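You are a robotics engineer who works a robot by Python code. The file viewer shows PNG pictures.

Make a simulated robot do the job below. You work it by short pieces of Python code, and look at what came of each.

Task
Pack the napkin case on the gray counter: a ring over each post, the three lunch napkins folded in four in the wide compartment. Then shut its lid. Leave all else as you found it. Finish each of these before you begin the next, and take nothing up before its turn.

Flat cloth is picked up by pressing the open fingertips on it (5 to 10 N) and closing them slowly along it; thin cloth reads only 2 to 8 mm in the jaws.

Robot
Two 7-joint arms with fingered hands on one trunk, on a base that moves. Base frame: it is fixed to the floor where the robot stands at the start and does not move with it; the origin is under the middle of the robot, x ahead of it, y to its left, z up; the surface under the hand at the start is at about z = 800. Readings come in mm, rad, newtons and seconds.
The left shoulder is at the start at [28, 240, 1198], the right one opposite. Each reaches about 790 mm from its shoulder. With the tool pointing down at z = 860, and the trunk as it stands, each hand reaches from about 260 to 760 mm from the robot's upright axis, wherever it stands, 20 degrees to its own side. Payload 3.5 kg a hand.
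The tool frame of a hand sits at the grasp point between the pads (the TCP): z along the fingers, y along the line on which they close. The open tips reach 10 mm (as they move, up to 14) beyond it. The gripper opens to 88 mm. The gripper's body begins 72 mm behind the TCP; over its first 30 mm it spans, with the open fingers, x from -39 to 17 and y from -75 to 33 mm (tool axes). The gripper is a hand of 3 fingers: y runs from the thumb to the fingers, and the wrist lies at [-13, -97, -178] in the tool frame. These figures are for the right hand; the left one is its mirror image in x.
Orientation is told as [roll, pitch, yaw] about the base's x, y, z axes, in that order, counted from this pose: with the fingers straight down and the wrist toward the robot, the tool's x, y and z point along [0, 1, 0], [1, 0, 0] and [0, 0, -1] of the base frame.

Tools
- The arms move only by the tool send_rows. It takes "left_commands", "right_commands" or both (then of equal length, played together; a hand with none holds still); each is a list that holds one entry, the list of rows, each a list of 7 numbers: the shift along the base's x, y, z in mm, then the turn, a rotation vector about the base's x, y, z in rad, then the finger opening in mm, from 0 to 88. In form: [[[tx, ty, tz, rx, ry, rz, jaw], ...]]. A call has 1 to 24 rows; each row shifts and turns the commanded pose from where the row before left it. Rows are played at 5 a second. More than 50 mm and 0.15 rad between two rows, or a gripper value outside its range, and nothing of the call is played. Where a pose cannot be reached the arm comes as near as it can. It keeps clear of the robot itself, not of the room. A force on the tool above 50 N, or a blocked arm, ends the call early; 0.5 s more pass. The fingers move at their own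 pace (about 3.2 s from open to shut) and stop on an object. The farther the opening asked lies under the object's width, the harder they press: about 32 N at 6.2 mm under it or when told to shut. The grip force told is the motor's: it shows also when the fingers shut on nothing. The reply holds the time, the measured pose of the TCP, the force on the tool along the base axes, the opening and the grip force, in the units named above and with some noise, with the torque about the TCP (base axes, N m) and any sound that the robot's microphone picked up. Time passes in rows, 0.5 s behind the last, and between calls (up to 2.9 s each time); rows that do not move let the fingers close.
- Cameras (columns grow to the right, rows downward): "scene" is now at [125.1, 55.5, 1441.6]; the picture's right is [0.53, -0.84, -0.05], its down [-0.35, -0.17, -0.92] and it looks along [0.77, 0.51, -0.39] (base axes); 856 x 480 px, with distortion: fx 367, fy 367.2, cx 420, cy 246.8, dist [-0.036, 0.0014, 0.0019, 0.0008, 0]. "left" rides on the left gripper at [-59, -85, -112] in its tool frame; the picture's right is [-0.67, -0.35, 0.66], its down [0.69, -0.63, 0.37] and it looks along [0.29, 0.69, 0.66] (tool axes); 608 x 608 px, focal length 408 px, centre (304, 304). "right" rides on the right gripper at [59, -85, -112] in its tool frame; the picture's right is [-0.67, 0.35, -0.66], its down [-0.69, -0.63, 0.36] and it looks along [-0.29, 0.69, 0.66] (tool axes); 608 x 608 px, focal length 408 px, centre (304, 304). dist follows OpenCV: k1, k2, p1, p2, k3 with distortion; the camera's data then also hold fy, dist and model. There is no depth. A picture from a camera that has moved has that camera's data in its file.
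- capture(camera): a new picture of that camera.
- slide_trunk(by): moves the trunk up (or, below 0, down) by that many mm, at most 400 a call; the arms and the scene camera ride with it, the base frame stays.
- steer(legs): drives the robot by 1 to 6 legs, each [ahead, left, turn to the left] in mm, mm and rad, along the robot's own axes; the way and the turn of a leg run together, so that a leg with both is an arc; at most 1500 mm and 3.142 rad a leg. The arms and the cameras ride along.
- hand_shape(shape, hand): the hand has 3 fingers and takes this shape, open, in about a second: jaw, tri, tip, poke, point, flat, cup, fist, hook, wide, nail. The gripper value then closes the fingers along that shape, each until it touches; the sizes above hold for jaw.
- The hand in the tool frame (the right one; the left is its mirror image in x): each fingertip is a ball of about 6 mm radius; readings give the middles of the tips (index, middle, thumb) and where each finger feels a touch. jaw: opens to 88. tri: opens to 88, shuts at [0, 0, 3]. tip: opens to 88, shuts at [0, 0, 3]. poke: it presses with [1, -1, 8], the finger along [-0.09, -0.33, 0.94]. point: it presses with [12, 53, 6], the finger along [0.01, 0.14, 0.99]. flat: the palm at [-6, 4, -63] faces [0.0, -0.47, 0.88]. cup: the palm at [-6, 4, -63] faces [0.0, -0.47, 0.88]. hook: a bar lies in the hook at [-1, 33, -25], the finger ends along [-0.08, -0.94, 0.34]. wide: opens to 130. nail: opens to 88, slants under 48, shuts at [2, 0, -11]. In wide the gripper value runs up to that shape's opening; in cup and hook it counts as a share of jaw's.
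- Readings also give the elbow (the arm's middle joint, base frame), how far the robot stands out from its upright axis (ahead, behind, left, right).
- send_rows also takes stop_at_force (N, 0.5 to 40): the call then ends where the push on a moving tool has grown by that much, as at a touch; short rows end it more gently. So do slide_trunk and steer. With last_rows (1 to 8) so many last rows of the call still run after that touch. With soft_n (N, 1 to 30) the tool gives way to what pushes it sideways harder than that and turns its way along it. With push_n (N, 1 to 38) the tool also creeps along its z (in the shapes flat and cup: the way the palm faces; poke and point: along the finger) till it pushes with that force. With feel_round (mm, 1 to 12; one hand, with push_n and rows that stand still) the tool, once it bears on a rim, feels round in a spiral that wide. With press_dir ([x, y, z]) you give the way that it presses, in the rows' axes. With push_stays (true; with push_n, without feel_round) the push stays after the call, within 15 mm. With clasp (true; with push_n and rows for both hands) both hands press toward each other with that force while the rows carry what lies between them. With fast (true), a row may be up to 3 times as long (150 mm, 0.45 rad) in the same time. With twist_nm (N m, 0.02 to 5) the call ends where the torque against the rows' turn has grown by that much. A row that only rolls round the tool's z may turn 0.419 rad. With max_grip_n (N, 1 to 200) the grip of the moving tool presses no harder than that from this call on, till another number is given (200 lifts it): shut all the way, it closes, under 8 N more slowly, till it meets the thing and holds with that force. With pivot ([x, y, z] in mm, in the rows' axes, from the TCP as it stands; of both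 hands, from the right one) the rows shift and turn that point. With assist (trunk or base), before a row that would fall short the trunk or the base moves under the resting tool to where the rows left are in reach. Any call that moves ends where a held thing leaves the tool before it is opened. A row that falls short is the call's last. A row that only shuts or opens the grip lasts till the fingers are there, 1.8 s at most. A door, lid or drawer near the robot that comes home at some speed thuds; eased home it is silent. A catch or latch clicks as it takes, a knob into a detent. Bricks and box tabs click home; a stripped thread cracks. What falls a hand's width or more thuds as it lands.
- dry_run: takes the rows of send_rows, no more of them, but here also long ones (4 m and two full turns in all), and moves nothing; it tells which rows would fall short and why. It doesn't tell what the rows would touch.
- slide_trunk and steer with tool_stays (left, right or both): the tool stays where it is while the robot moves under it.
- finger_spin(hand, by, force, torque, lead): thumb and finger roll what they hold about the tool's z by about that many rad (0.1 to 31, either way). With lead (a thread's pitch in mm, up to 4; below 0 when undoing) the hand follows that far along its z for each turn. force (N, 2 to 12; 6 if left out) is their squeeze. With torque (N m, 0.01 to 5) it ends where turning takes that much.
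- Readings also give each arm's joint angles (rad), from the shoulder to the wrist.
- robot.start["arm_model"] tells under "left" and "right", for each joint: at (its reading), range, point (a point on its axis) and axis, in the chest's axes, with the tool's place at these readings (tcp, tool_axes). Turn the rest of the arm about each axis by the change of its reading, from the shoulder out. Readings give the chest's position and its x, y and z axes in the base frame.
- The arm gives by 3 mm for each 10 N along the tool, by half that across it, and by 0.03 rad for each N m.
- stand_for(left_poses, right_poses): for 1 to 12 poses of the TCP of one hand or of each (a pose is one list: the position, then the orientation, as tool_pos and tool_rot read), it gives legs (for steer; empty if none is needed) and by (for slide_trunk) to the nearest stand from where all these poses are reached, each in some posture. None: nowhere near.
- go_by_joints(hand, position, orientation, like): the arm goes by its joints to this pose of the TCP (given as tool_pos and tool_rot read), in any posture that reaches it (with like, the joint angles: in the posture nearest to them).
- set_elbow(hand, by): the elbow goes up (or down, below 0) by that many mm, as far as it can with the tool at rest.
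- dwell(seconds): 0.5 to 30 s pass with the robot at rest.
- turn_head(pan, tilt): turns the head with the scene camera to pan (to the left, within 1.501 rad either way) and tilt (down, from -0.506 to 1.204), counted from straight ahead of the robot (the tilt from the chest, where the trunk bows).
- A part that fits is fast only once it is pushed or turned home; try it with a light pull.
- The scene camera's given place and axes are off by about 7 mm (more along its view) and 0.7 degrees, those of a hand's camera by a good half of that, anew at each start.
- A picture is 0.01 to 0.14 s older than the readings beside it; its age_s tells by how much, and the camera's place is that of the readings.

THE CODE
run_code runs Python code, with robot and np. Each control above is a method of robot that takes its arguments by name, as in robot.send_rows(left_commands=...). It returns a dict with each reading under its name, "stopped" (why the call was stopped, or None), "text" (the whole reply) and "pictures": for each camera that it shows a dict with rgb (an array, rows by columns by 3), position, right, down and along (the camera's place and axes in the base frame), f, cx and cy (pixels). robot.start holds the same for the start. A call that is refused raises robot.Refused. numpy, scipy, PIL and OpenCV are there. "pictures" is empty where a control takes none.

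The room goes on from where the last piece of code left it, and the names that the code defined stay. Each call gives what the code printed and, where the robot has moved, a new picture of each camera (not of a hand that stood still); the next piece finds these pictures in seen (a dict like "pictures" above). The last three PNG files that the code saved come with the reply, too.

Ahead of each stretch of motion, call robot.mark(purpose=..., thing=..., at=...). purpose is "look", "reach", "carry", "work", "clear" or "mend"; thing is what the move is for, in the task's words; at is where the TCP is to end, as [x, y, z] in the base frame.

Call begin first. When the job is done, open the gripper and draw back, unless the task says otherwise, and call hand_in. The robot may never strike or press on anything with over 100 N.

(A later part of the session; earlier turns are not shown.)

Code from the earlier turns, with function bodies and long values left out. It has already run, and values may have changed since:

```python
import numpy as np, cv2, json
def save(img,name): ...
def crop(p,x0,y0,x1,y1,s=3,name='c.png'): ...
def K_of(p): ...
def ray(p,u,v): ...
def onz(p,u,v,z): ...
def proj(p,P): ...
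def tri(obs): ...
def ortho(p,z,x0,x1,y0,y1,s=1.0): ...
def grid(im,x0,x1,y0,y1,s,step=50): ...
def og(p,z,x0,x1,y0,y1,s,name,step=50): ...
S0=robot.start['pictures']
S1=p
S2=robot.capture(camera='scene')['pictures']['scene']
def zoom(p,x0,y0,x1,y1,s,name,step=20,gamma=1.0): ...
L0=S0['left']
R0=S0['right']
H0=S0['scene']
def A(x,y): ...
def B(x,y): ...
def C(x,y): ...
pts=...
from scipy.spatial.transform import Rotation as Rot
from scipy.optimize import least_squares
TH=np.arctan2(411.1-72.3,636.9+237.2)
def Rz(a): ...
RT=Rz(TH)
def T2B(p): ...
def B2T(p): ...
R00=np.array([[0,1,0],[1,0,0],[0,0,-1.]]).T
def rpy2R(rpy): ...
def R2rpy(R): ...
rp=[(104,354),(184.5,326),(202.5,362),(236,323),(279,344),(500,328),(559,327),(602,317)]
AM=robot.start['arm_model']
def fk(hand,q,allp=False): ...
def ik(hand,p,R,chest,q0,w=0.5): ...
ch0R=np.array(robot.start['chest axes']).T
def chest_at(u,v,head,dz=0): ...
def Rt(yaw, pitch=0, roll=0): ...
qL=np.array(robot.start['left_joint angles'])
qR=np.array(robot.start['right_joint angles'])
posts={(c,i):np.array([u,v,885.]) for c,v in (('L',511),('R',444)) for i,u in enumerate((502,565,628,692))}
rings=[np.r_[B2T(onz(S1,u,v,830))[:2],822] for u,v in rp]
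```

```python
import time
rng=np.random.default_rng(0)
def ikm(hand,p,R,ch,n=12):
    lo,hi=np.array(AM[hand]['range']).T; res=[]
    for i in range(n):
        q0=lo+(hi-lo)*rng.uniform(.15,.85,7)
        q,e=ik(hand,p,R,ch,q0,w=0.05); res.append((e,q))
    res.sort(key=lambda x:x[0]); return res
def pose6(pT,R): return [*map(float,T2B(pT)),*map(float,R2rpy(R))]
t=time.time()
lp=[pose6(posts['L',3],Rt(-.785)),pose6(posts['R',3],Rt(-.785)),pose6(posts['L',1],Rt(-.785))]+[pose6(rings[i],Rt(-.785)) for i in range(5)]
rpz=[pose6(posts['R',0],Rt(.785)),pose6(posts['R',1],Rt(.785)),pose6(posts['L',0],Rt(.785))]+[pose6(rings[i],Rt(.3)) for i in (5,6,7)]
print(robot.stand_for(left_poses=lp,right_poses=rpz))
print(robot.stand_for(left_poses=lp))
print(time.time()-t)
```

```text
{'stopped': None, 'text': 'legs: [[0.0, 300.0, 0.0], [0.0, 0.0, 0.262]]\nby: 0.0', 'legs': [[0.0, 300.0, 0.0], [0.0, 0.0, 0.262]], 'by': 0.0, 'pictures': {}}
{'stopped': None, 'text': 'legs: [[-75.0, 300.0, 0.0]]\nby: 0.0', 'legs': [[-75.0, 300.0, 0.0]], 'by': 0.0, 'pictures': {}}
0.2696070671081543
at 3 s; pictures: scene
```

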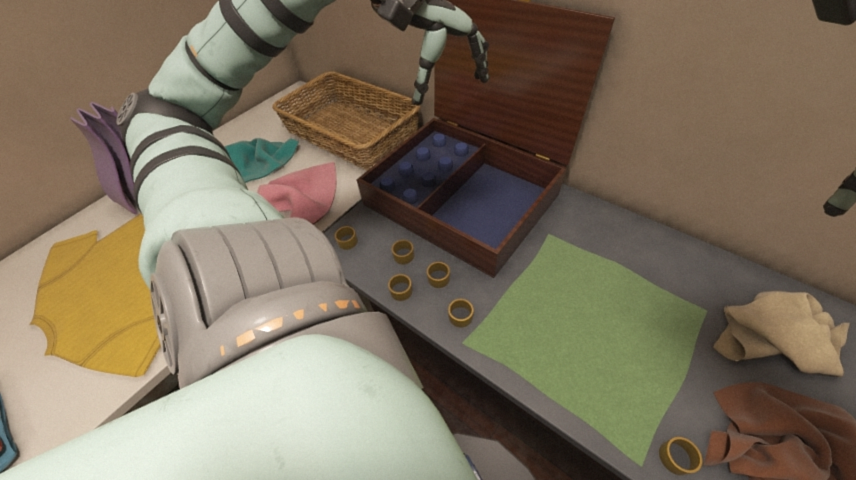

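```python
def _rod(a,th):
    Kx=np.array([[0,-a[2],a[1]],[a[2],0,-a[0]],[-a[1],a[0],0]]); return np.eye(3)+np.sin(th)*Kx+(1-np.cos(th))*Kx@Kx
_M={h:dict(ax=[np.array(a)/np.linalg.norm(a) for a in AM[h]['axis']],pt=[np.array(x) for x in AM[h]['point']],at=np.array(AM[h]['at']),tcp=np.array(AM[h]['tcp']),R=Rot.from_matrix(np.array(AM[h]['tool_axes']).T).as_matrix(),lo=np.array(AM[h]['range'])[:,0],hi=np.array(AM[h]['range'])[:,1]) for h in ('left','right')}
def fkj(h,q):
    m=_M[h];R=np.eye(3);t=np.zeros(3);P=[];Ax=[]
    for i in range(7):
        pt=m['pt'][i];P.append(R@pt+t);Ax.append(R@m['ax'][i])
        Ri=_rod(m['ax'][i],q[i]-m['at'][i]);t=t+R@(pt-Ri@pt);R=R@Ri
    p=R@m['tcp']+t;P=np.array(P);Ax=np.array(Ax)
    return p,R@m['R'],np.vstack([np.cross(Ax,p-P).T,200*Ax.T]),P
def ikf(h,p,R,ch,q0,it=60,mg=0.05):
    m=_M[h];cp,cR=ch;pl=cR.T@(np.array(p)-cp);Rl=cR.T@R;q=np.array(q0,float)
    for k in range(it):
        a,b,J,P=fkj(h,q)
        e=np.r_[pl-a,200*cv2.Rodrigues(Rl@b.T)[0].ravel()]
        n=np.linalg.norm(e)
        if n<0.2: break
        e=e*min(1,80/n); W=np.ones(7)
        for _ in range(3):
            dq=(J*W).T@np.linalg.solve((J*W)@(J*W).T+200*np.eye(6),e)
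            bad=((q+dq<m['lo']+mg)|(q+dq>m['hi']-mg))&(W>0)
            if not bad.any():break
            W[bad]=0
        q=np.clip(q+dq,m['lo']+mg,m['hi']-mg)
    return q,n,cR@P[3]+cp
def ikbest(h,p,R,ch,n=10):
    m=_M[h];best=None
    for i in range(n):
        q0=m['at'] if i==0 else m['lo']+(m['hi']-m['lo'])*rng.uniform(.15,.85,7)
        if i: q0[5]=np.sign(m['at'][5])*abs(q0[5]); q0[4]=np.sign(m['at'][4])*abs(q0[4]); q0[2]=np.sign(m['at'][2])*abs(q0[2])*.6
        r=ikf(h,p,R,ch,q0)
        if best is None or r[1]<best[1]: best=r
        if best[1]<.5: break
    return best
t=time.time()
for (u,v,hd,dz) in ((20,220,0,0),(30,220,0,-50),(40,220,0,-30),(20,200,.2,-40)):
    ch=chest_at(u,v,TH+hd,dz); print('stand',u,v,hd,dz)
    for nm,h,p_ in [('L3','left',posts['L',3]),('R3','left',posts['R',3]),('L1','left',posts['L',1]),('r0','left',rings[0]),('r2','left',rings[2]),('r4','left',rings[4]),('r4','right',rings[4]),('R0','right',posts['R',0]),('R1','right',posts['R',1]),('R2','right',posts['R',2]),('L0','right',posts['L',0]),('r5','right',rings[5]),('r7','right',rings[7])]:
        out=[]
        for yaw in (-.785,0,.785):
            q,e,el=ikbest(h,T2B(p_),Rt(yaw),ch); out.append('%3d/%.2f'%(e,q[3]))
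        print(' ',nm,h,out)
print(time.time()-t)
```

```text
stand 20 220 0 0
  L3 left ['  0/0.19', '  0/0.99', '  0/0.85']
  R3 left ['  0/0.58', '  0/1.02', '  0/0.82']
  L1 left ['  0/1.46', '  0/1.71', '  0/1.66']
  r0 left ['  0/2.11', '  0/2.31', '  0/2.27']
  r2 left ['  0/2.28', '  0/2.30', '  0/2.10']
  r4 left ['  0/2.05', '  0/1.98', '  0/1.73']
  r4 right ['  0/1.80', '  0/2.03', '  0/2.07']
  R0 right [' 50/0.68', '  0/0.64', '  0/0.93']
  R1 right [' 70/0.51', ' 25/0.52', '  3/0.20']
  R2 right [' 97/0.42', ' 54/0.34', ' 41/0.23']
  L0 right [' 94/0.70', ' 47/0.75', ' 14/0.53']
  r5 right ['  0/2.25', '  0/2.20', '  0/1.99']
  r7 right ['  0/1.94', '  0/1.74', '  0/1.38']
stand 30 220 0 -50
  L3 left ['  0/0.70', '  0/1.15', '  0/1.04']
  R3 left ['  0/0.84', '  0/1.19', '  0/1.01']
  L1 left ['  0/1.58', '  0/1.82', '  0/1.77']
  r0 left ['  0/2.25', '  0/2.44', '  0/2.41']
  r2 left ['  0/2.42', '  0/2.44', '  0/2.25']
  r4 left ['  0/2.20', '  0/2.11', '  0/1.85']
  r4 right ['  0/1.93', '  0/2.17', '  0/2.25']
  R0 right [' 42/0.73', '  0/0.85', '  0/1.09']
  R1 right [' 59/0.56', '  7/0.41', '  0/0.63']
  R2 right [' 87/0.51', ' 37/0.29', ' 26/0.24']
  L0 right ['106/0.95', ' 31/0.66', '  0/0.52']
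  r5 right ['  0/2.43', '  0/2.35', '  0/2.13']
  r7 right ['  0/2.02', '  0/1.82', '  0/1.49']
stand 40 220 0 -30
  L3 left ['  0/0.77', '  0/1.19', '  0/1.09']
  R3 left ['  0/0.90', '  0/1.22', '  0/1.05']
  L1 left ['  0/1.60', '  0/1.84', '  0/1.80']
  r0 left ['  0/2.24', '  0/2.43', '  0/2.40']
  r2 left ['  0/2.41', '  0/2.42', '  0/2.22']
  r4 left ['  0/2.19', '  0/2.10', '  0/1.83']
  r4 right ['  0/1.91', '  0/2.14', '  0/2.22']
  R0 right [' 50/0.84', '  0/0.87', '  0/1.11']
  R1 right [' 58/0.57', '  7/0.47', '  0/0.68']
  R2 right [' 91/0.45', ' 35/0.27', ' 23/0.28']
  L0 right ['102/0.92', ' 44/0.67', '  0/0.56']
  r5 right ['  0/2.38', '  0/2.34', '  0/2.10']
  r7 right ['  0/2.03', '  0/1.80', '  0/1.49']
stand 20 200 0.2 -40
  L3 left [' 31/0.41', '  0/0.53', '  3/0.20']
  R3 left [' 20/0.25', '  0/0.64', '  5/0.19']
  L1 left ['  0/1.24', '  0/1.53', '  0/1.47']
  r0 left ['  0/2.04', '  0/2.26', '  0/2.21']
  r2 left ['  0/2.25', '  0/2.30', '  0/2.10']
  r4 left ['  0/2.04', '  0/2.02', '  0/1.73']
  r4 right ['  0/1.97', '  0/2.22', '  0/2.31']
  R0 right [' 21/0.48', '  0/0.99', '  0/1.22']
  R1 right [' 41/0.24', '  0/0.58', '  0/0.89']
  R2 right [' 68/0.20', ' 22/0.32', '  8/0.28']
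  L0 right [' 64/0.54', ' 11/0.43', '  0/0.77']
  r5 right ['  6/2.44', '  0/2.39', '  0/2.14']
  r7 right ['  0/2.09', '  0/1.93', '  0/1.60']
5.359950065612793
at 3 s; pictures: none, as the robot has not moved
```

```python
def brief(r,h=None):
    if r.get('stopped'): print('STOPPED:',r['stopped'])
    for hh in ([h] if h else ['left','right']):
        if hh+'_tool_pos' in r:
            R=rpy2R(r[hh+'_tool_rot']); e=Rot.from_matrix(RT.T@R@R00.T).as_euler('xyz')
            print(hh,'T',B2T(r[hh+'_tool_pos']).round(1),'rpyT',e.round(3),'F',B2T(r[hh+'_wrist_force']).round(1),'gap',r[hh+'_finger_gap'],'grip',r[hh+'_finger_force'],'q',r[hh+'_joint angles'])
    ex=[l for l in r['text'].split('\n') if not l.startswith(('left_','right_','t:','trunk travel','robot x','stands out','chest','head pan'))]
    if ex: print(' | '.join(ex))
    ex=[l for l in r['text'].split('\n') if l.startswith(('left_','right_')) and 'touch' in l]
    if ex: print(' | '.join(ex))
robot.mark(purpose="reach", thing="rings and napkin case", at=[float(x) for x in T2B([490,340,1160])])
r=robot.steer(legs=[[-1,224,0.43]])
print(r['text'])
r=robot.slide_trunk(by=-40)
r=robot.turn_head(pan=0.05,tilt=0.88)
print(r['text']); ST=r
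print(B2T([*r['robot x, y, heading'][:2],0]))
```

```text
t: 5.2
left_tool_pos: [57.3, 772.9, 1156.2]
left_tool_rot: [-0.002, 0.002, 0.426]
left_wrist_force: [-2.9, -0.7, -0.1]
left_moment: [0.11, -0.37, 0.14]
left_finger_gap: 87.7
left_finger_force: 0.0
left_shape: jaw
left_fingertips: [[-4.5, 49.1, 2.1], [9.1, 49.9, 3.1], [0.3, -49.7, 0.8]]
left_joint angles: [-0.454, 1.414, 1.091, 2.14, 2.142, -1.806, 0.915]
left_elbow: [-280.0, 710.0, 1184.0]
right_tool_pos: [334.0, 490.5, 1201.3]
right_tool_rot: [-0.002, 0.004, 0.424]
right_wrist_force: [0.3, -0.3, 0.5]
right_moment: [-0.08, 0.11, 0.14]
right_finger_gap: 87.7
right_finger_force: 0.0
right_shape: jaw
right_fingertips: [[5.4, 48.8, 1.9], [-9.3, 50.1, 3.2], [-0.3, -50.3, 0.9]]
right_joint angles: [2.204, 0.504, -1.443, 1.555, -2.18, 1.752, -2.143]
right_elbow: [320.0, 160.0, 1385.0]
trunk travel left (down, up): [-273.0, 181.0]
robot x, y, heading: [-49.3, 223.8, 0.422]
stands out: [520.0, 260.0, 600.0, 300.0]
chest position: [-50.9, 222.1, 1199.2]
chest axes: [[0.9076, 0.4103, -0.0892], [-0.412, 0.9112, -0.0004], [0.0811, 0.0371, 0.996]]
head pan, tilt: [1.051, 0.848]
t: 8.0
left_tool_pos: [57.0, 773.4, 1116.3]
left_tool_rot: [-0.003, 0.005, 0.426]
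left_wrist_force: [-2.8, -1.6, -0.7]
left_moment: [0.28, -0.3, 0.21]
left_finger_gap: 87.7
left_finger_force: 0.2
left_shape: jaw
left_fingertips: [[-4.5, 49.1, 2.1], [9.1, 49.9, 3.1], [0.3, -49.7, 0.8]]
left_joint angles: [-0.648, 1.415, 1.267, 2.159, 2.152, -1.702, 0.855]
left_elbow: [-288.0, 702.0, 1163.0]
right_tool_pos: [333.8, 491.2, 1161.1]
right_tool_rot: [-0.002, 0.004, 0.424]
right_wrist_force: [-0.4, -0.6, -0.2]
right_moment: [0.1, 0.1, 0.3]
right_finger_gap: 87.7
right_finger_force: 0.0
right_shape: jaw
right_fingertips: [[5.4, 48.8, 1.9], [-9.3, 50.1, 3.2], [-0.3, -50.3, 0.9]]
right_joint angles: [2.419, 0.529, -1.648, 1.597, -1.93, 1.543, -2.025]
right_elbow: [302.0, 159.0, 1382.0]
trunk travel left (down, up): [-233.0, 221.0]
robot x, y, heading: [-49.2, 223.7, 0.422]
stands out: [520.0, 260.0, 600.0, 290.0]
chest position: [-39.8, 227.7, 1158.8]
chest axes: [[0.9034, 0.4084, -0.1305], [-0.412, 0.9112, -0.001], [0.1185, 0.0546, 0.9914]]
head pan, tilt: [0.051, 0.878]
[ 34.97082198 226.36115305   0.        ]
at 8 s; pictures: scene, right, left
```

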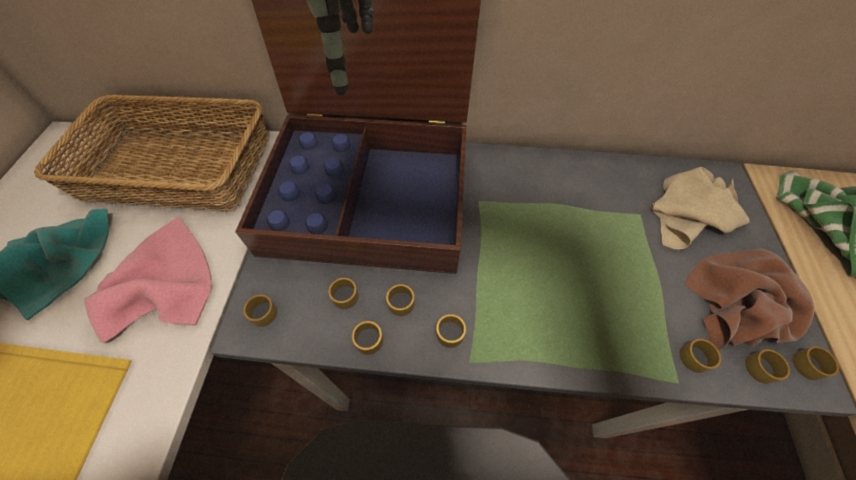

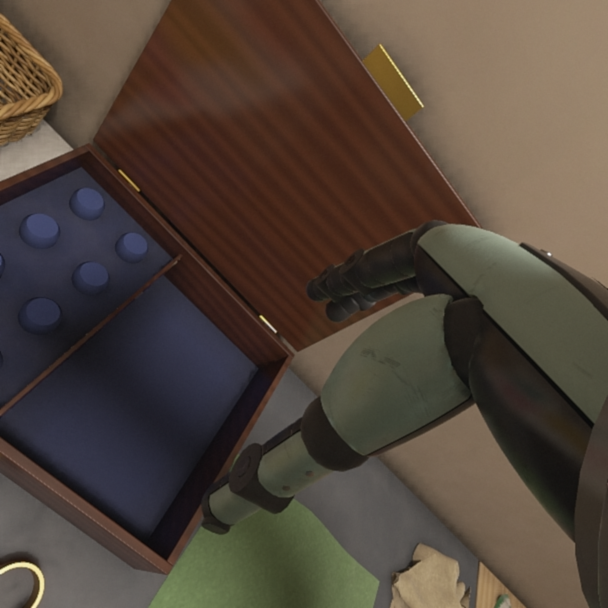

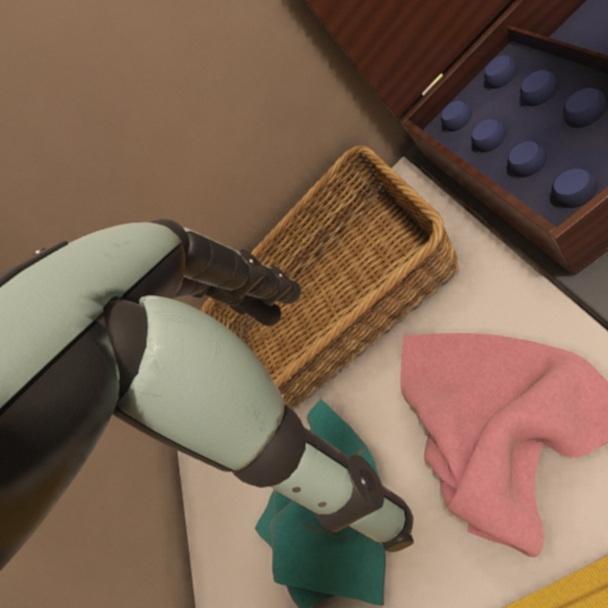

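```python
S3=seen['scene'];L3=seen['left'];R3=seen['right']
zoom(S3,230,100,490,280,5,'a.png',gamma=0.7)
zoom(L3,390,0,608,290,4,'b.png',gamma=0.7)
zoom(R3,0,130,320,590,2.5,'c.png',gamma=0.7)
```

```text
at 8 s; pictures: a.png, b.png, c.png
```

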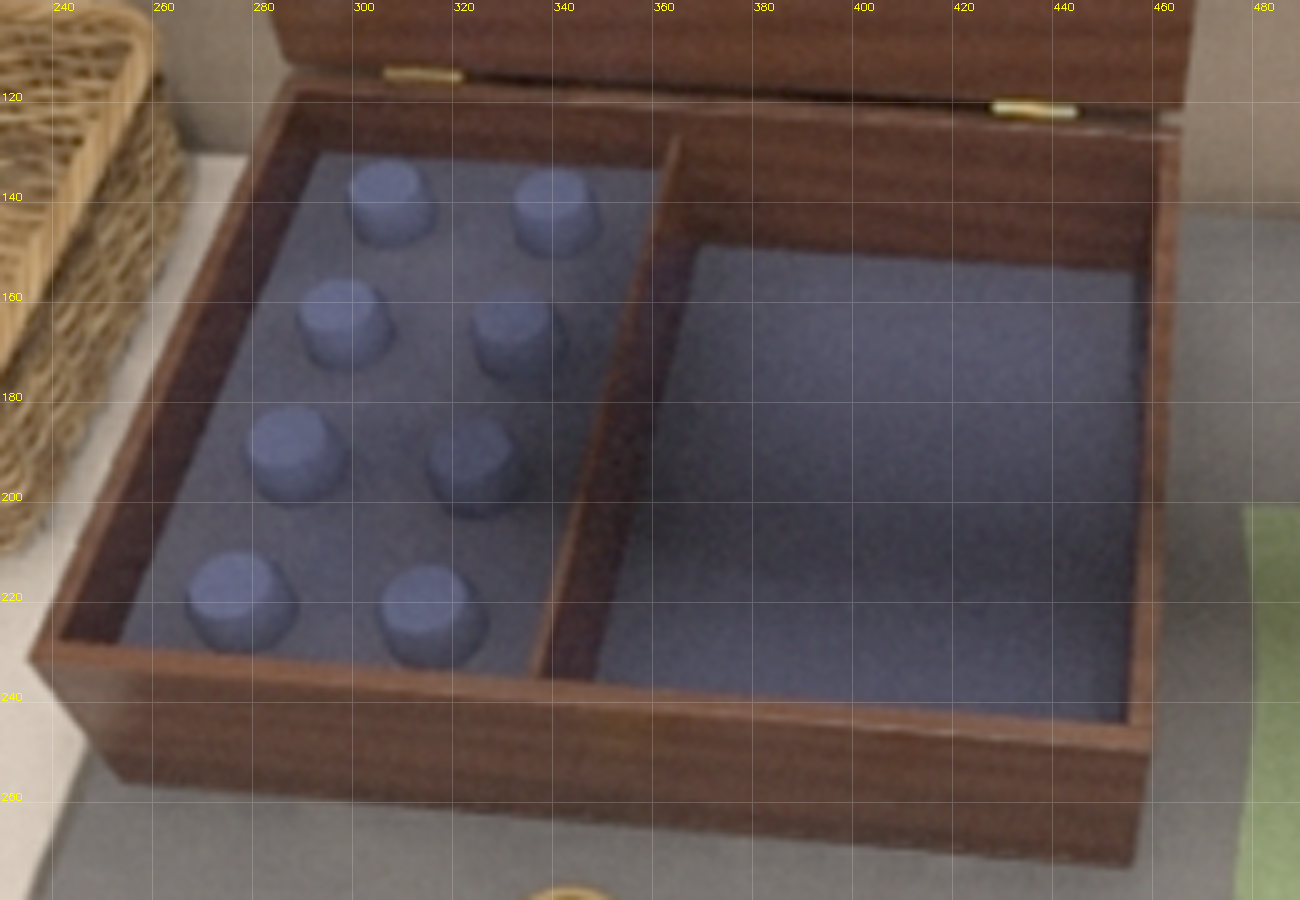

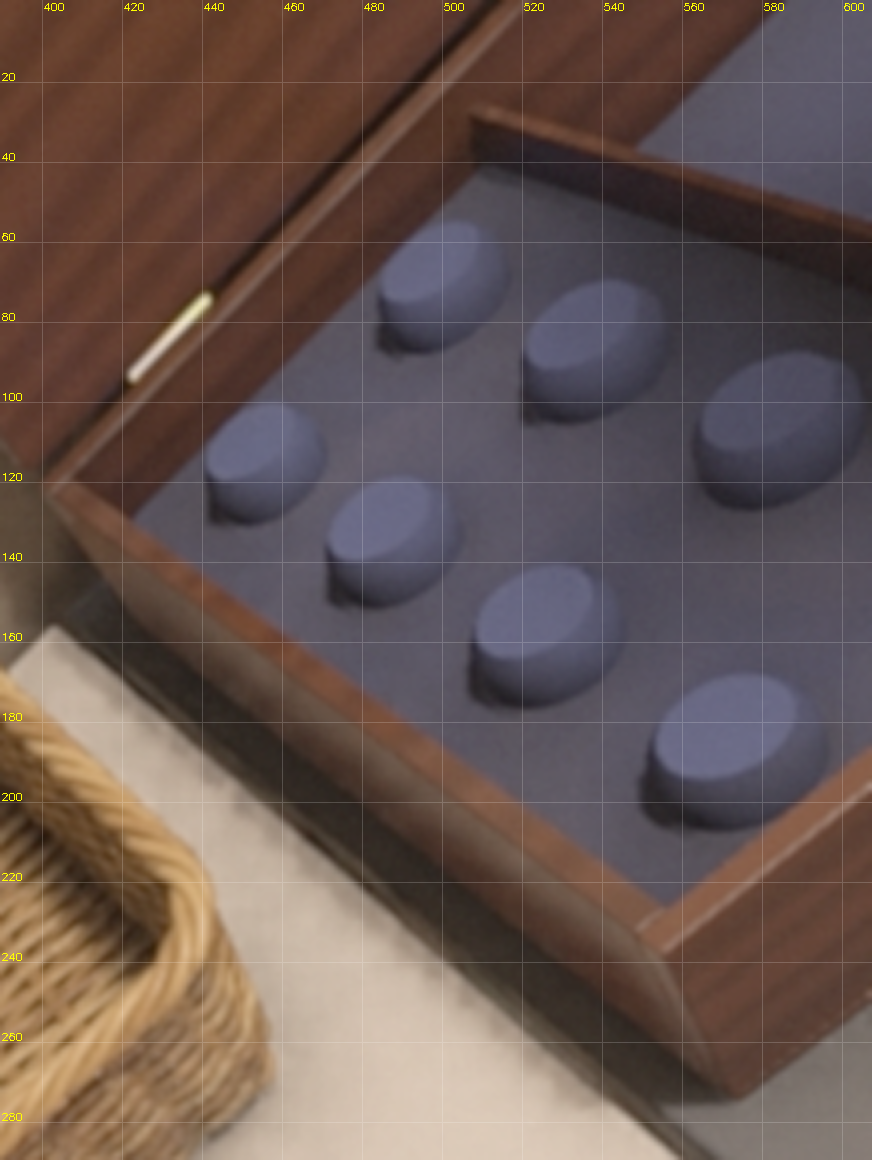

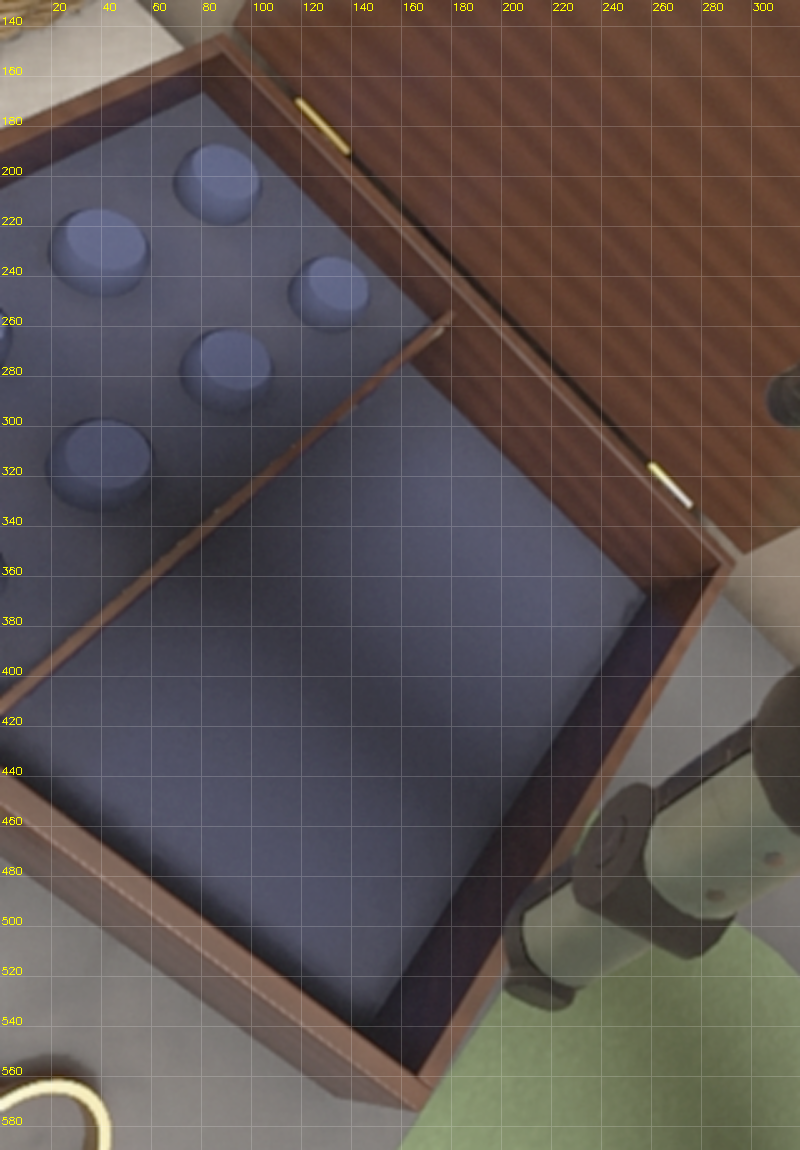

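```python
def D_(x,y): return (230+x/5-.5,100+y/5-.5)
def E_(x,y): return (390+x/4-.5,y/4-.5)
def F_(x,y): return (x/2.5-.5,130+y/2.5-.5)
for p_ in (H0,S1,S2,S3): p_['cam']='scene'
for p_ in (L0,L3): p_['cam']='left'
for p_ in (R0,R3): p_['cam']='right'
OBS={k:list(v) for k,v in pts.items()}
OBS['FR top']+=[(S3,*D_(1149,752)),(R3,*F_(419,1111))]
OBS['BR top']+=[(S3,*D_(1182,128)),(R3,*F_(736,563))]
OBS['BL top']+=[(S3,*D_(288,76)),(R3,*F_(221,34)),(L3,*E_(45,488))]
OBS['FL top']+=[(S3,*D_(28,661)),(L3,*E_(661,953))]
OBS['FR bot']+=[(S3,*D_(1132,867)),(R3,*F_(337,1097))]
OBS['FL bot']=[(S3,*D_(124,782)),(L3,*E_(739,1100)),(S1,*A(203,795))]
OBS['wide floor BL']+=[(S3,*D_(698,244))]
OBS['tray floor BL']+=[(S3,*D_(322,152)),(R3,*F_(202,93))]
OBS['div back']+=[(S3,*D_(677,137)),(R3,*F_(453,316)),(L3,*E_(478,108))]
OBS['hingeL']=[(S1,*A(471,114)),(S2,*B(537,92)),(S3,*D_(423,74)),(L3,*E_(171,338)),(R3,*F_(323,126))]
OBS['hingeR']=[(S1,*A(1019,67)),(S2,*B(988,260)),(S3,*D_(1035,109)),(L0,*C(368,167)),(R3,*F_(671,485))]
OBS['pL2']=OBS.pop('post L2')+[(S3,*D_(339,308)),(L3,*E_(380,519)),(R3,*F_(106,240))]
OBS['pL1']=OBS.pop('post L3')+[(S3,*D_(288,437)),(L3,*E_(535,611))]
OBS['pR0']=OBS.pop('post R4')+[(S3,*D_(427,599))]
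OBS['pL3']=[(S3,*D_(386,184)),(L3,*E_(248,440)),(R3,*F_(224,171)),(S2,*B(470,159))]
OBS['pR3']=[(S3,*D_(553,193)),(L3,*E_(431,262)),(R3,*F_(337,283)),(S2,*B(582,202))]
OBS['pR2']=[(S3,*D_(514,317)),(L3,*E_(581,325)),(R3,*F_(235,359)),(S2,*B(503,277))]
OBS['pR1']=[(S3,*D_(472,448)),(L3,*E_(769,402)),(R3,*F_(107,450))]
OBS['pL0']=[(S3,*D_(233,585)),(L3,*E_(725,727))]
OBS['green BL']+=[(S3,*D_(1244,505))]
OBS['green BR']+=[(S3,640.5,214),(R3,379,581)]
CAL={c:np.zeros(6) for c in ('scene','left','right')}
def cor(p,cal=None):
    c=(cal or CAL)[p['cam']]
    R=np.array([p['right'],p['down'],p['along']]).T
    U,_,Vt=np.linalg.svd(R);R=U@Vt
    q=dict(p);q['position']=np.array(p['position'])+R@c[:3]
    R2=R@cv2.Rodrigues(c[3:])[0]
    q['right'],q['down'],q['along']=R2.T
    return q
KNOWN=[]
def BA(verbose=True):
    keys=list(OBS);X0=np.array([tri([(cor(p),u,v) for p,u,v in OBS[k]])[0] for k in keys])
    cams=('scene','left','right');sg={'scene':np.r_[4,4,6,[.008]*3],'left':np.r_[2.5,2.5,3.5,[.005]*3],'right':np.r_[2.5,2.5,3.5,[.005]*3]}
    def f(x):
        cal={c:x[6*i:6*i+6]*sg[c] for i,c in enumerate(cams)};X=x[18:].reshape(-1,3);r=[x[:18]];cache={}
        def g(p):
            if id(p) not in cache: cache[id(p)]=cor(p,cal)
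            return cache[id(p)]
        for k,P in zip(keys,X):
            for p,u,v in OBS[k]: r.append((proj(g(p),P)[0]-[u,v])/0.6)
        for p,u,v,P,s in KNOWN: r.append((proj(g(p),P)[0]-[u,v])/s)
        return np.concatenate(r)
    s=least_squares(f,np.r_[np.concatenate([CAL[c]/sg[c] for c in cams]),X0.ravel()],loss='soft_l1',f_scale=2)
    for i,c in enumerate(cams): CAL[c]=s.x[6*i:6*i+6]*sg[c]
    X=dict(zip(keys,s.x[18:].reshape(-1,3)))
    if verbose:
        for c in cams: print(c,CAL[c][:3].round(1),np.degrees(CAL[c][3:]).round(2))
        for k in keys: print(k,B2T(X[k]).round(1),[round(float(np.linalg.norm(proj(cor(p),X[k])[0]-[u,v])),1) for p,u,v in OBS[k]])
        print('known',[round(float(np.linalg.norm(proj(cor(p),P)[0]-[u,v])),1) for p,u,v,P,s in KNOWN])
    return X
PT=BA()
def tips(r,h): return np.array(r[h+'_tool_pos'])+np.array(r[h+'_fingertips'])@rpy2R(r[h+'_tool_rot']).T
def tipview(p,P,w=30,s=5):
    out=[]
    pc=cor(p)
    for X in P:
        uv=proj(pc,X)[0];d=(X-pc['position'])@pc['along'];rad=6*p['f']/d
        im=(255*(p['rgb']/255.)**.6).astype(np.uint8)
        M=np.array([[s,0,-s*uv[0]+w*s],[0,s,-s*uv[1]+w*s]]);c=cv2.warpAffine(im,M,(2*w*s,2*w*s),flags=cv2.INTER_CUBIC)
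        cv2.circle(c,(w*s,w*s),int(rad*s),(255,0,0),1);out.append(c)
    return np.hstack(out)
st=robot.start
save(np.vstack([tipview(L3,tips(ST,'left')),tipview(R3,tips(ST,'right'))]),'a.png')
save(np.vstack([np.hstack([tipview(H0,tips(st,'left')[[0,2]],15,10),tipview(H0,tips(st,'right')[[0,2]],15,10)]),np.hstack([tipview(S1,tips(st,'left')[[0,2]],15,10),tipview(S1,tips(st,'right')[[2]],15,10),tipview(S3,tips(ST,'right')[[2]],15,10)])]),'b.png')
```

```text
scene [-1.  -0.6 -3.4] [-0.52 -0.08  0.06]
left [-0.2  0.5  2.4] [ 0.16 -0.04 -0.11]
right [ 0.  2. -4.] [-0.17  0.04  0.28]
FR top [460.  212.  876.3] [0.3, 0.8, 0.5, 0.9, 0.3]
BR top [736.7 214.6 878.2] [0.1, 0.7, 0.7, 0.4, 0.4]
BL top [737.5 565.9 875.5] [0.6, 1.1, 1.9, 0.5, 0.6, 0.3]
FL top [459.2 564.6 876. ] [0.4, 0.2, 0.6, 0.2]
FR bot [460.1 212.1 800.8] [0.3, 0.1, 0.3, 0.1]
wide floor BL [730.9 407.3 806.6] [0.0, 0.3, 0.2, 0.5]
tray floor BL [728.4 558.3 846.4] [0.4, 0.4, 0.4, 0.3, 0.1]
div back [728.2 408.5 864.7] [0.2, 0.1, 0.5, 0.4, 1.0, 0.3]
green BL [619.6 178.3 799.3] [0.5, 0.5, 0.0, 0.2]
green BR [ 618.3 -124.6  799.6] [0.2, 0.5, 0.4, 0.4, 0.2]
FL bot [459.2 564.1 799. ] [0.3, 0.2, 0.3]
hingeL [739.6 509.7 879.1] [0.3, 0.2, 0.4, 0.2, 0.2]
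hingeR [740.5 269.9 879.6] [0.1, 0.1, 0.1, 0.0, 0.2]
pL2 [629.4 517.1 863.3] [0.4, 0.1, 0.4, 0.5, 0.2, 0.6]
pL1 [565.6 516.7 863.8] [0.3, 0.1, 0.1, 0.2, 0.0]
pR0 [501.5 449.3 864.9] [0.2, 0.2, 0.0, 0.1]
pL3 [693.8 517.9 863.8] [0.6, 0.4, 0.4, 0.1]
pR3 [693.9 451.8 863.6] [0.6, 0.2, 0.3, 0.6]
pR2 [630.6 451.4 863. ] [0.4, 0.3, 0.1, 0.1]
pR1 [566.3 451.3 864. ] [0.4, 0.6, 0.8]
pL0 [502.5 516.3 862.8] [0.1, 0.1]
known []
at 8 s; pictures: a.png, b.png
```

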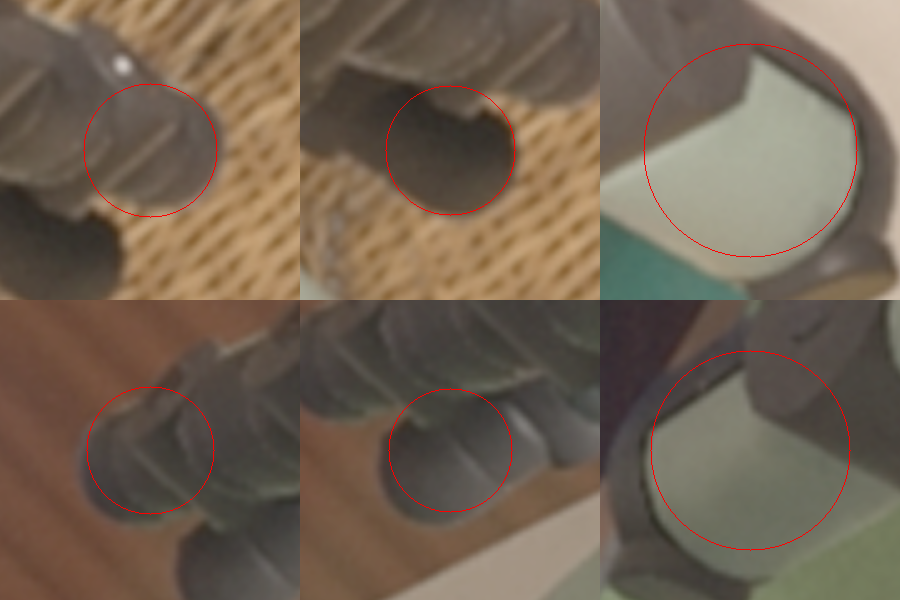

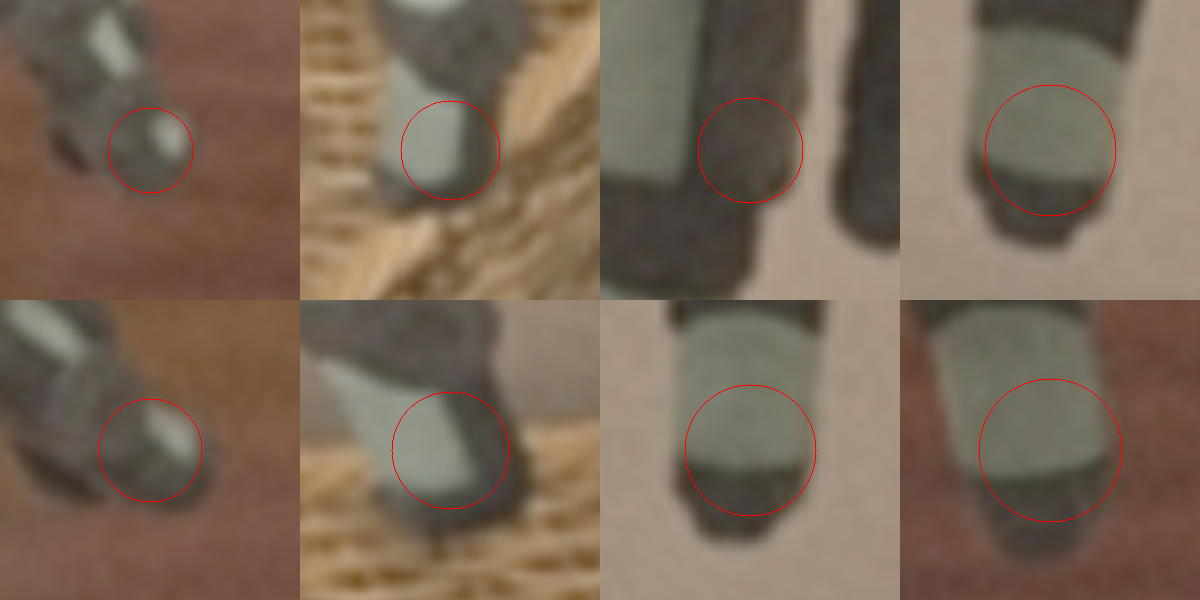

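```python
from scipy.ndimage import map_coordinates, gaussian_filter
from scipy.optimize import minimize
ang=np.linspace(0,2*np.pi,60,endpoint=False)
def circ(c,r): return np.c_[c[0]+r*np.cos(ang),c[1]+r*np.sin(ang),np.full(len(ang),c[2])]
def goldmap(p):
    im=p['rgb'].astype(float); return gaussian_filter(im[...,0]*1.0+im[...,1]*.5-im[...,2]*.7,0.6)
def samp(g,uv): return map_coordinates(g,[uv[:,1],uv[:,0]],order=1,mode='nearest')
def ringfit(views,c0,r0=20.5,free=True,z=None):
    gs=[(cor(p),goldmap(p)) for p in views]
    def sc(x):
        c=[x[0],x[1],x[2] if free else z]; r=x[3] if free else r0
        return -sum(samp(g,proj(p,circ(c,r))).mean() for p,g in gs)
    best=min(((sc([c0[0]+a,c0[1]+b,c0[2],r0]),a,b) for a in range(-10,11,2) for b in range(-10,11,2)))
    x0=np.array([c0[0]+best[1],c0[1]+best[2],c0[2],r0])
    s=minimize(sc,x0,method='Nelder-Mead',options=dict(initial_simplex=np.vstack([x0,x0+np.eye(4)*1.0]),xatol=.02,fatol=.01))
    return s.x
RG=[]
for i,(u,v) in enumerate(rp):
    c0=onz(cor(S1),u,v,827)
    x=ringfit([S1,S3]+([S2] if i<6 else [])+([R0] if i==5 and False else []),c0)
    RG.append(x);print(i,B2T(x[:3]).round(1),x[3].round(2))
def overlay(p,curves,box,s,name,gamma=.8):
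    x0,y0,x1,y1=box;im=(255*(p['rgb'][y0:y1,x0:x1]/255.)**gamma).astype(np.uint8);c=cv2.resize(im,None,fx=s,fy=s,interpolation=cv2.INTER_CUBIC)
    for P in curves:
        uv=(proj(cor(p),P)-[x0,y0]+.5)*s
        for a in uv: cv2.circle(c,(int(a[0]),int(a[1])),1,(255,0,0),-1)
    save(c,name)
overlay(S3,[circ(x[:3],x[3]+1.5) for x in RG]+[circ([*x[:2],799.5],x[3]+1.5) for x in RG],(230,265,480,365),5,'a.png')
overlay(S1,[circ(x[:3],x[3]+1.5) for x in RG]+[circ([*x[:2],799.5],x[3]+1.5) for x in RG],(460,270,630,365),7,'b.png')
overlay(L3,[circ(PT[k],14) for k in PT if k[0]=='p']+[circ([*PT[k][:2],846],18) for k in PT if k[0]=='p'],(420,40,608,220),6,'c.png')
```

```text
0 [358.4 514.8 822.7] 20.23
1 [400.2 389.8 823.8] 20.3
2 [332.7 338.4 824.4] 20.14
3 [397.6 297.7 824.5] 20.26
4 [355.8 216.5 824.6] 20.17
5 [ 353.3 -150.4  825.2] 20.22
6 [ 345.7 -245.5  827. ] 20.07
7 [ 356.4 -320.9  828. ] 20.23
at 8 s; pictures: a.png, b.png, c.png
```

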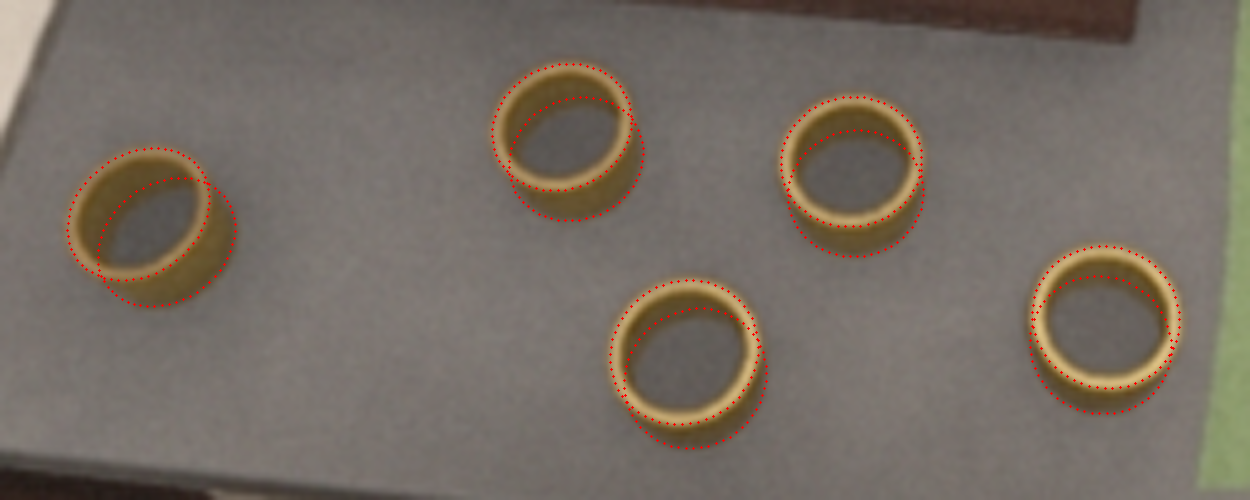

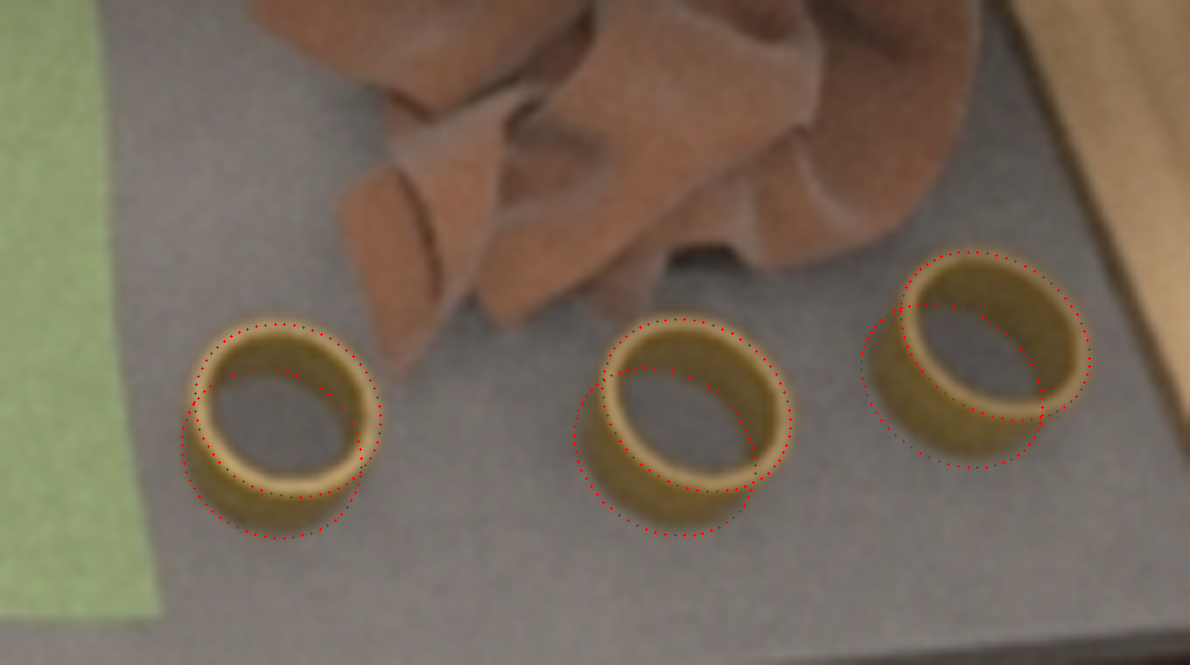

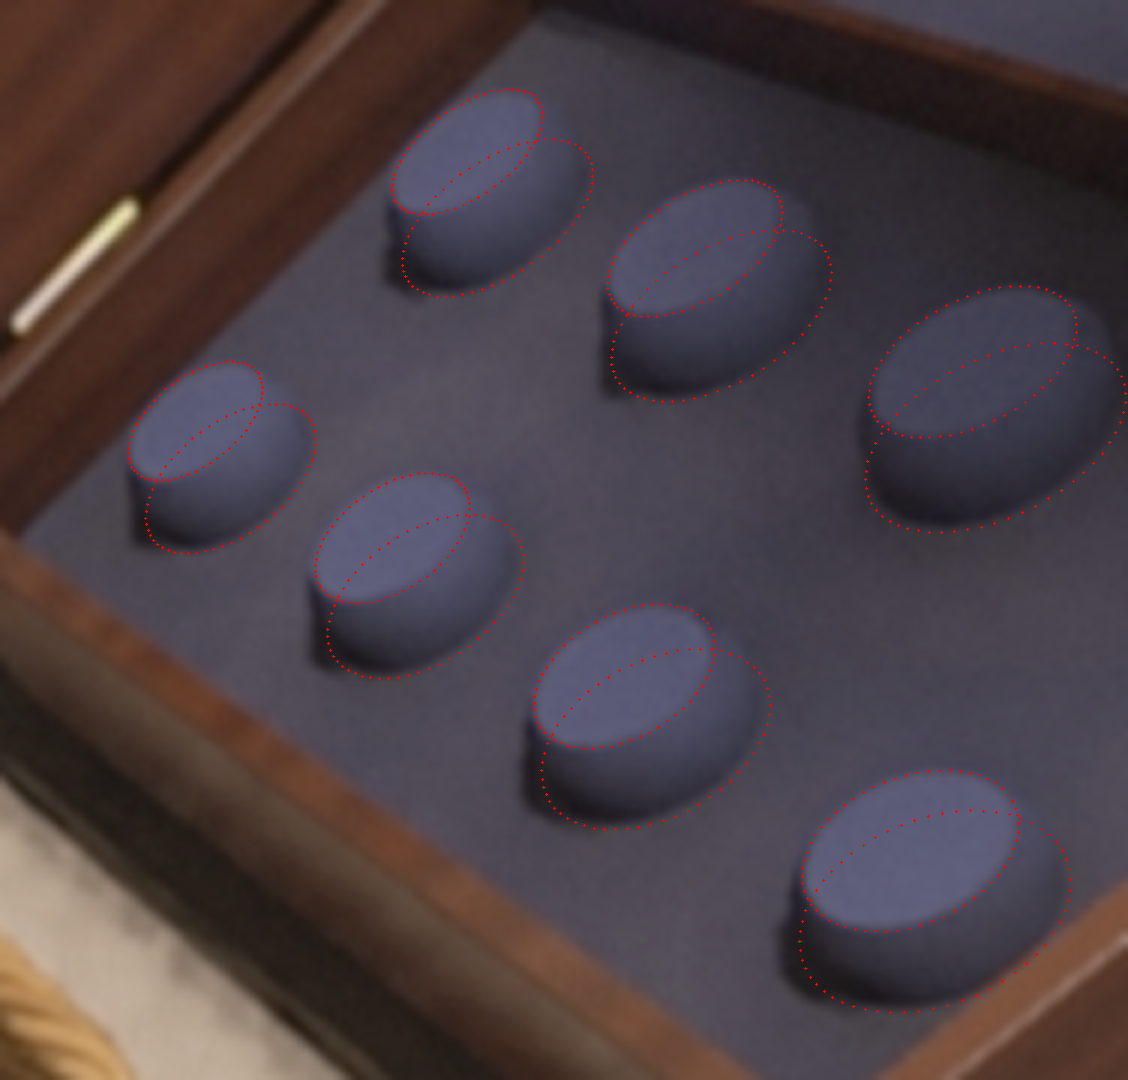

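```python
from scipy.spatial.transform import Slerp
def cur(h):
    return B2T(ST[h+'_tool_pos']),rpy2R(ST[h+'_tool_rot'])
JAW={'left':88.,'right':88.}
def dense(h,wps,blend,start=None):
    p0,R0_=start or cur(h);P=[p0];Rs=[R0_];J=[JAW[h]]
    for w in wps:
        P.append(np.array(w[0],float) if w[0] is not None else P[-1]);Rs.append(w[1] if len(w)>1 and w[1] is not None else Rs[-1]);J.append(w[2] if len(w)>2 and w[2] is not None else J[-1])
    P=np.array(P);n=len(P)-1;sl=Slerp(np.arange(n+1),Rot.from_matrix(Rs))
    Ls=np.maximum(np.linalg.norm(np.diff(P,axis=0),axis=1),1e-3)
    ts=np.linspace(0,n,n*80+1);Q=np.array([np.interp(ts,np.arange(n+1),P[:,k]) for k in range(3)]).T
    for i in range(1,n):
        b=min(blend,Ls[i-1]*.5,Ls[i]*.5)
        if b<1: continue
        ta,tb=i-b/Ls[i-1],i+b/Ls[i];a=P[i]+(P[i-1]-P[i])*b/Ls[i-1];c=P[i]+(P[i+1]-P[i])*b/Ls[i]
        m=(ts>=ta)&(ts<=tb);s=np.interp(ts[m],[ta,i,tb],[0,.5,1])[:,None]
        Q[m]=(1-s)**2*a+2*s*(1-s)*P[i]+s*s*c
    return ts,Q,sl,np.array(J)
def prof(n):
    v=np.ones(n)
    if n>=3: v[0]=.55;v[-1]=.35
    if n>=6: v[1]=.9;v[-2]=.7
    return np.r_[0,np.cumsum(v)]/v.sum(),v.sum()
def mkrows(h,wps,v=44,w=.135,blend=40,n=None,start=None):
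    ts,Q,sl,J=dense(h,wps,blend,start);RR=sl(ts)
    d=np.maximum(np.linalg.norm(np.diff(Q,axis=0),axis=1)/v,(RR[1:]*RR[:-1].inv()).magnitude()/w)+1e-9
    s=np.r_[0,np.cumsum(d)];k=1
    while prof(k)[1]<s[-1]: k+=1
    if n=='count': return k
    k=max(k,n or 0);ss=prof(k)[0]*s[-1];tt=np.interp(ss,s,ts)
    Pn=np.array([np.interp(tt,ts,Q[:,j]) for j in range(3)]).T;Rn=sl(np.clip(tt,0,ts[-1]))
    rows=[]
    for i in range(1,k+1):
        seg=int(np.clip(np.ceil(tt[i]-1e-6),1,len(J)-1))
        rows.append([*map(float,T2B(Pn[i]-Pn[i-1])),*map(float,(Rn[i]*Rn[i-1].inv()).as_rotvec()),float(J[seg])])
    return rows
def send(left=None,right=None,show=True,**kw):
    global ST
    n=len(left or right);a={}
    for i in range(0,n,24):
        if left: a['left_commands']=[left[i:i+24]]
        if right: a['right_commands']=[right[i:i+24]]
        r=robot.send_rows(**a,**kw);ST=r
        if r['stopped']: break
    if left: JAW['left']=left[-1][6]
    if right: JAW['right']=right[-1][6]
    for c,p_ in r['pictures'].items(): p_['cam']=c
    if show: brief(r,None if left and right else ('left' if left else 'right'))
    return r
def build(left=None,right=None,v=44,w=.135,blend=40,hold=0,n=None):
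    k=max([mkrows(h,x,v,w,blend,'count') for h,x in (('left',left),('right',right)) if x]+[n or 0])
    o={h:mkrows(h,x,v,w,blend,k) for h,x in (('left',left),('right',right)) if x}
    for h in o: o[h]+= [[0,0,0,0,0,0,o[h][-1][6]]]*hold
    return o
def dry(left=None,right=None,**k):
    o=build(left,right,**k)
    for h in o:
        while len(o[h])>24:
            rows=o[h];new=[]
            for i in range(0,len(rows),2):
                g=rows[i:i+2];R_=Rot.identity()
                for x in g: R_=Rot.from_rotvec(x[3:6])*R_
                new.append([*map(float,np.sum([x[:3] for x in g],0)),*map(float,R_.as_rotvec()),g[-1][6]])
            o[h]=new
    r=robot.dry_run(**{h+'_commands':[o[h]] for h in o});print('DRY',len(list(o.values())[0]),r['text']);return r
def move(left=None,right=None,v=44,w=.135,blend=40,hold=0,n=None,show=True,**kw):
    o=build(left,right,v,w,blend,hold,n)
    return send(o.get('left'),o.get('right'),show=show,**kw)
def mark(purpose,thing,pT): robot.mark(purpose=purpose,thing=thing,at=[round(float(x),1) for x in T2B(pT)])
def cap(c):
    p_=robot.capture(camera=c)['pictures'][c];p_['cam']=c;return p_
RGT=[B2T(x[:3]) for x in RG]
for i in (5,6,7):
    x=ringfit([S1],[*RG[i][:2],824.5],r0=20.2,free=False,z=824.5);RGT[i]=B2T([x[0],x[1],824.5]);print(RGT[i])
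YL=-0.80;YR=0.6
def offs(h,R): # ring centre relative to TCP, table frame
    return B2T(R@np.array([2.2 if h=='left' else -2.0,0.3,0]))
gl=np.r_[RGT[0][:2],822]-offs('left',Rt(YL))
Lw=[(gl+[0,25,130],Rt(YL*.8),64),(gl+[0,0,45],Rt(YL),64)]
Rw=[([420,-100,1010],Rt(YR*.7),64)]
dry(Lw,Rw)
```

```text
[ 354.21963378 -149.98594275  824.5       ]
[ 346.95171261 -246.54703364  824.5       ]
[ 358.23207964 -322.84246257  824.5       ]
DRY 13 every row is in reach
left fingertips at the last pose, as now bent (base frame): [[189.0, 581.0, 865.0], [196.0, 594.0, 864.0], [101.0, 627.0, 866.0]]
right fingertips at the last pose, as now bent (base frame): [[458.0, 95.0, 1009.0], [469.0, 86.0, 1008.0], [392.0, 22.0, 1009.0]]
at 8 s; pictures: scene
```

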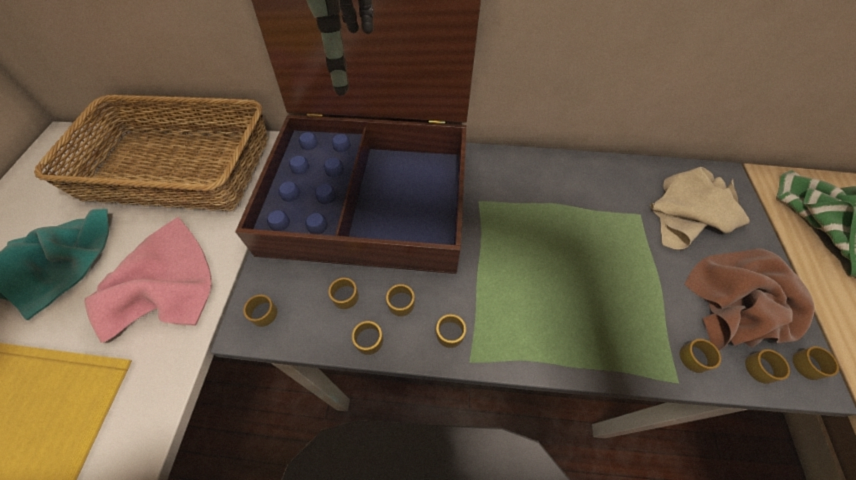

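```python
Rw=[([400,-60,1060],Rt(YR*.7),64),([356,-148,930],Rt(YR),64)]
dry(Lw,Rw)
mark('reach','ring',gl)
r=move(Lw,Rw,blend=60)
print(r['left_fingertips'],r['left_elbow'],r['right_elbow'])
```

```text
DRY 15 right hand would fall short: row 12, 13, 14, 15 (row 12: joint 4, 7 at its end (1 is at the shoulder); short by 41.0 mm and 0.052 rad; another posture of the arm reaches the last pose; with assist the robot looks for a place from which the rows are in reach)
left fingertips at the last pose, as now bent (base frame): [[189.0, 581.0, 865.0], [195.0, 594.0, 864.0], [101.0, 627.0, 866.0]]
right fingertips at the last pose, as now bent (base frame): [[408.0, 32.0, 928.0], [420.0, 25.0, 927.0], [356.0, -52.0, 929.0]]
left T [355.6 525.9 914.1] rpyT [ 0.002  0.    -0.709] F [-2.9  0.7 -1.4] gap 61.8 grip 0.0 q [-0.138, 1.443, 0.056, 2.409, 1.595, -1.019, 0.298]
right T [ 389.8  -79.8 1029.6] rpyT [0.002 0.    0.457] F [ 1.1 -0.1  1. ] gap 64.8 grip 0.1 q [0.829, 2.32, -0.857, 2.512, -1.478, 0.51, -3.012]
right hand out of reach, approached as far as the arm can: row 12 (row 12: joint 4, 7 at its end (1 is at the shoulder); short by 39.0 mm and 0.052 rad) | left joints allow a turn about the tool's z of: [4.189, -0.175] | right joints allow a turn about the tool's z of: [0.0, 0.0]
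[[-4.8, 37.5, 2.8], [9.6, 38.2, 3.3], [-0.3, -38.9, 1.7]] [-223.0, 736.0, 1113.0] [165.0, -208.0, 1333.0]
at 12 s; pictures: scene, right, left
```

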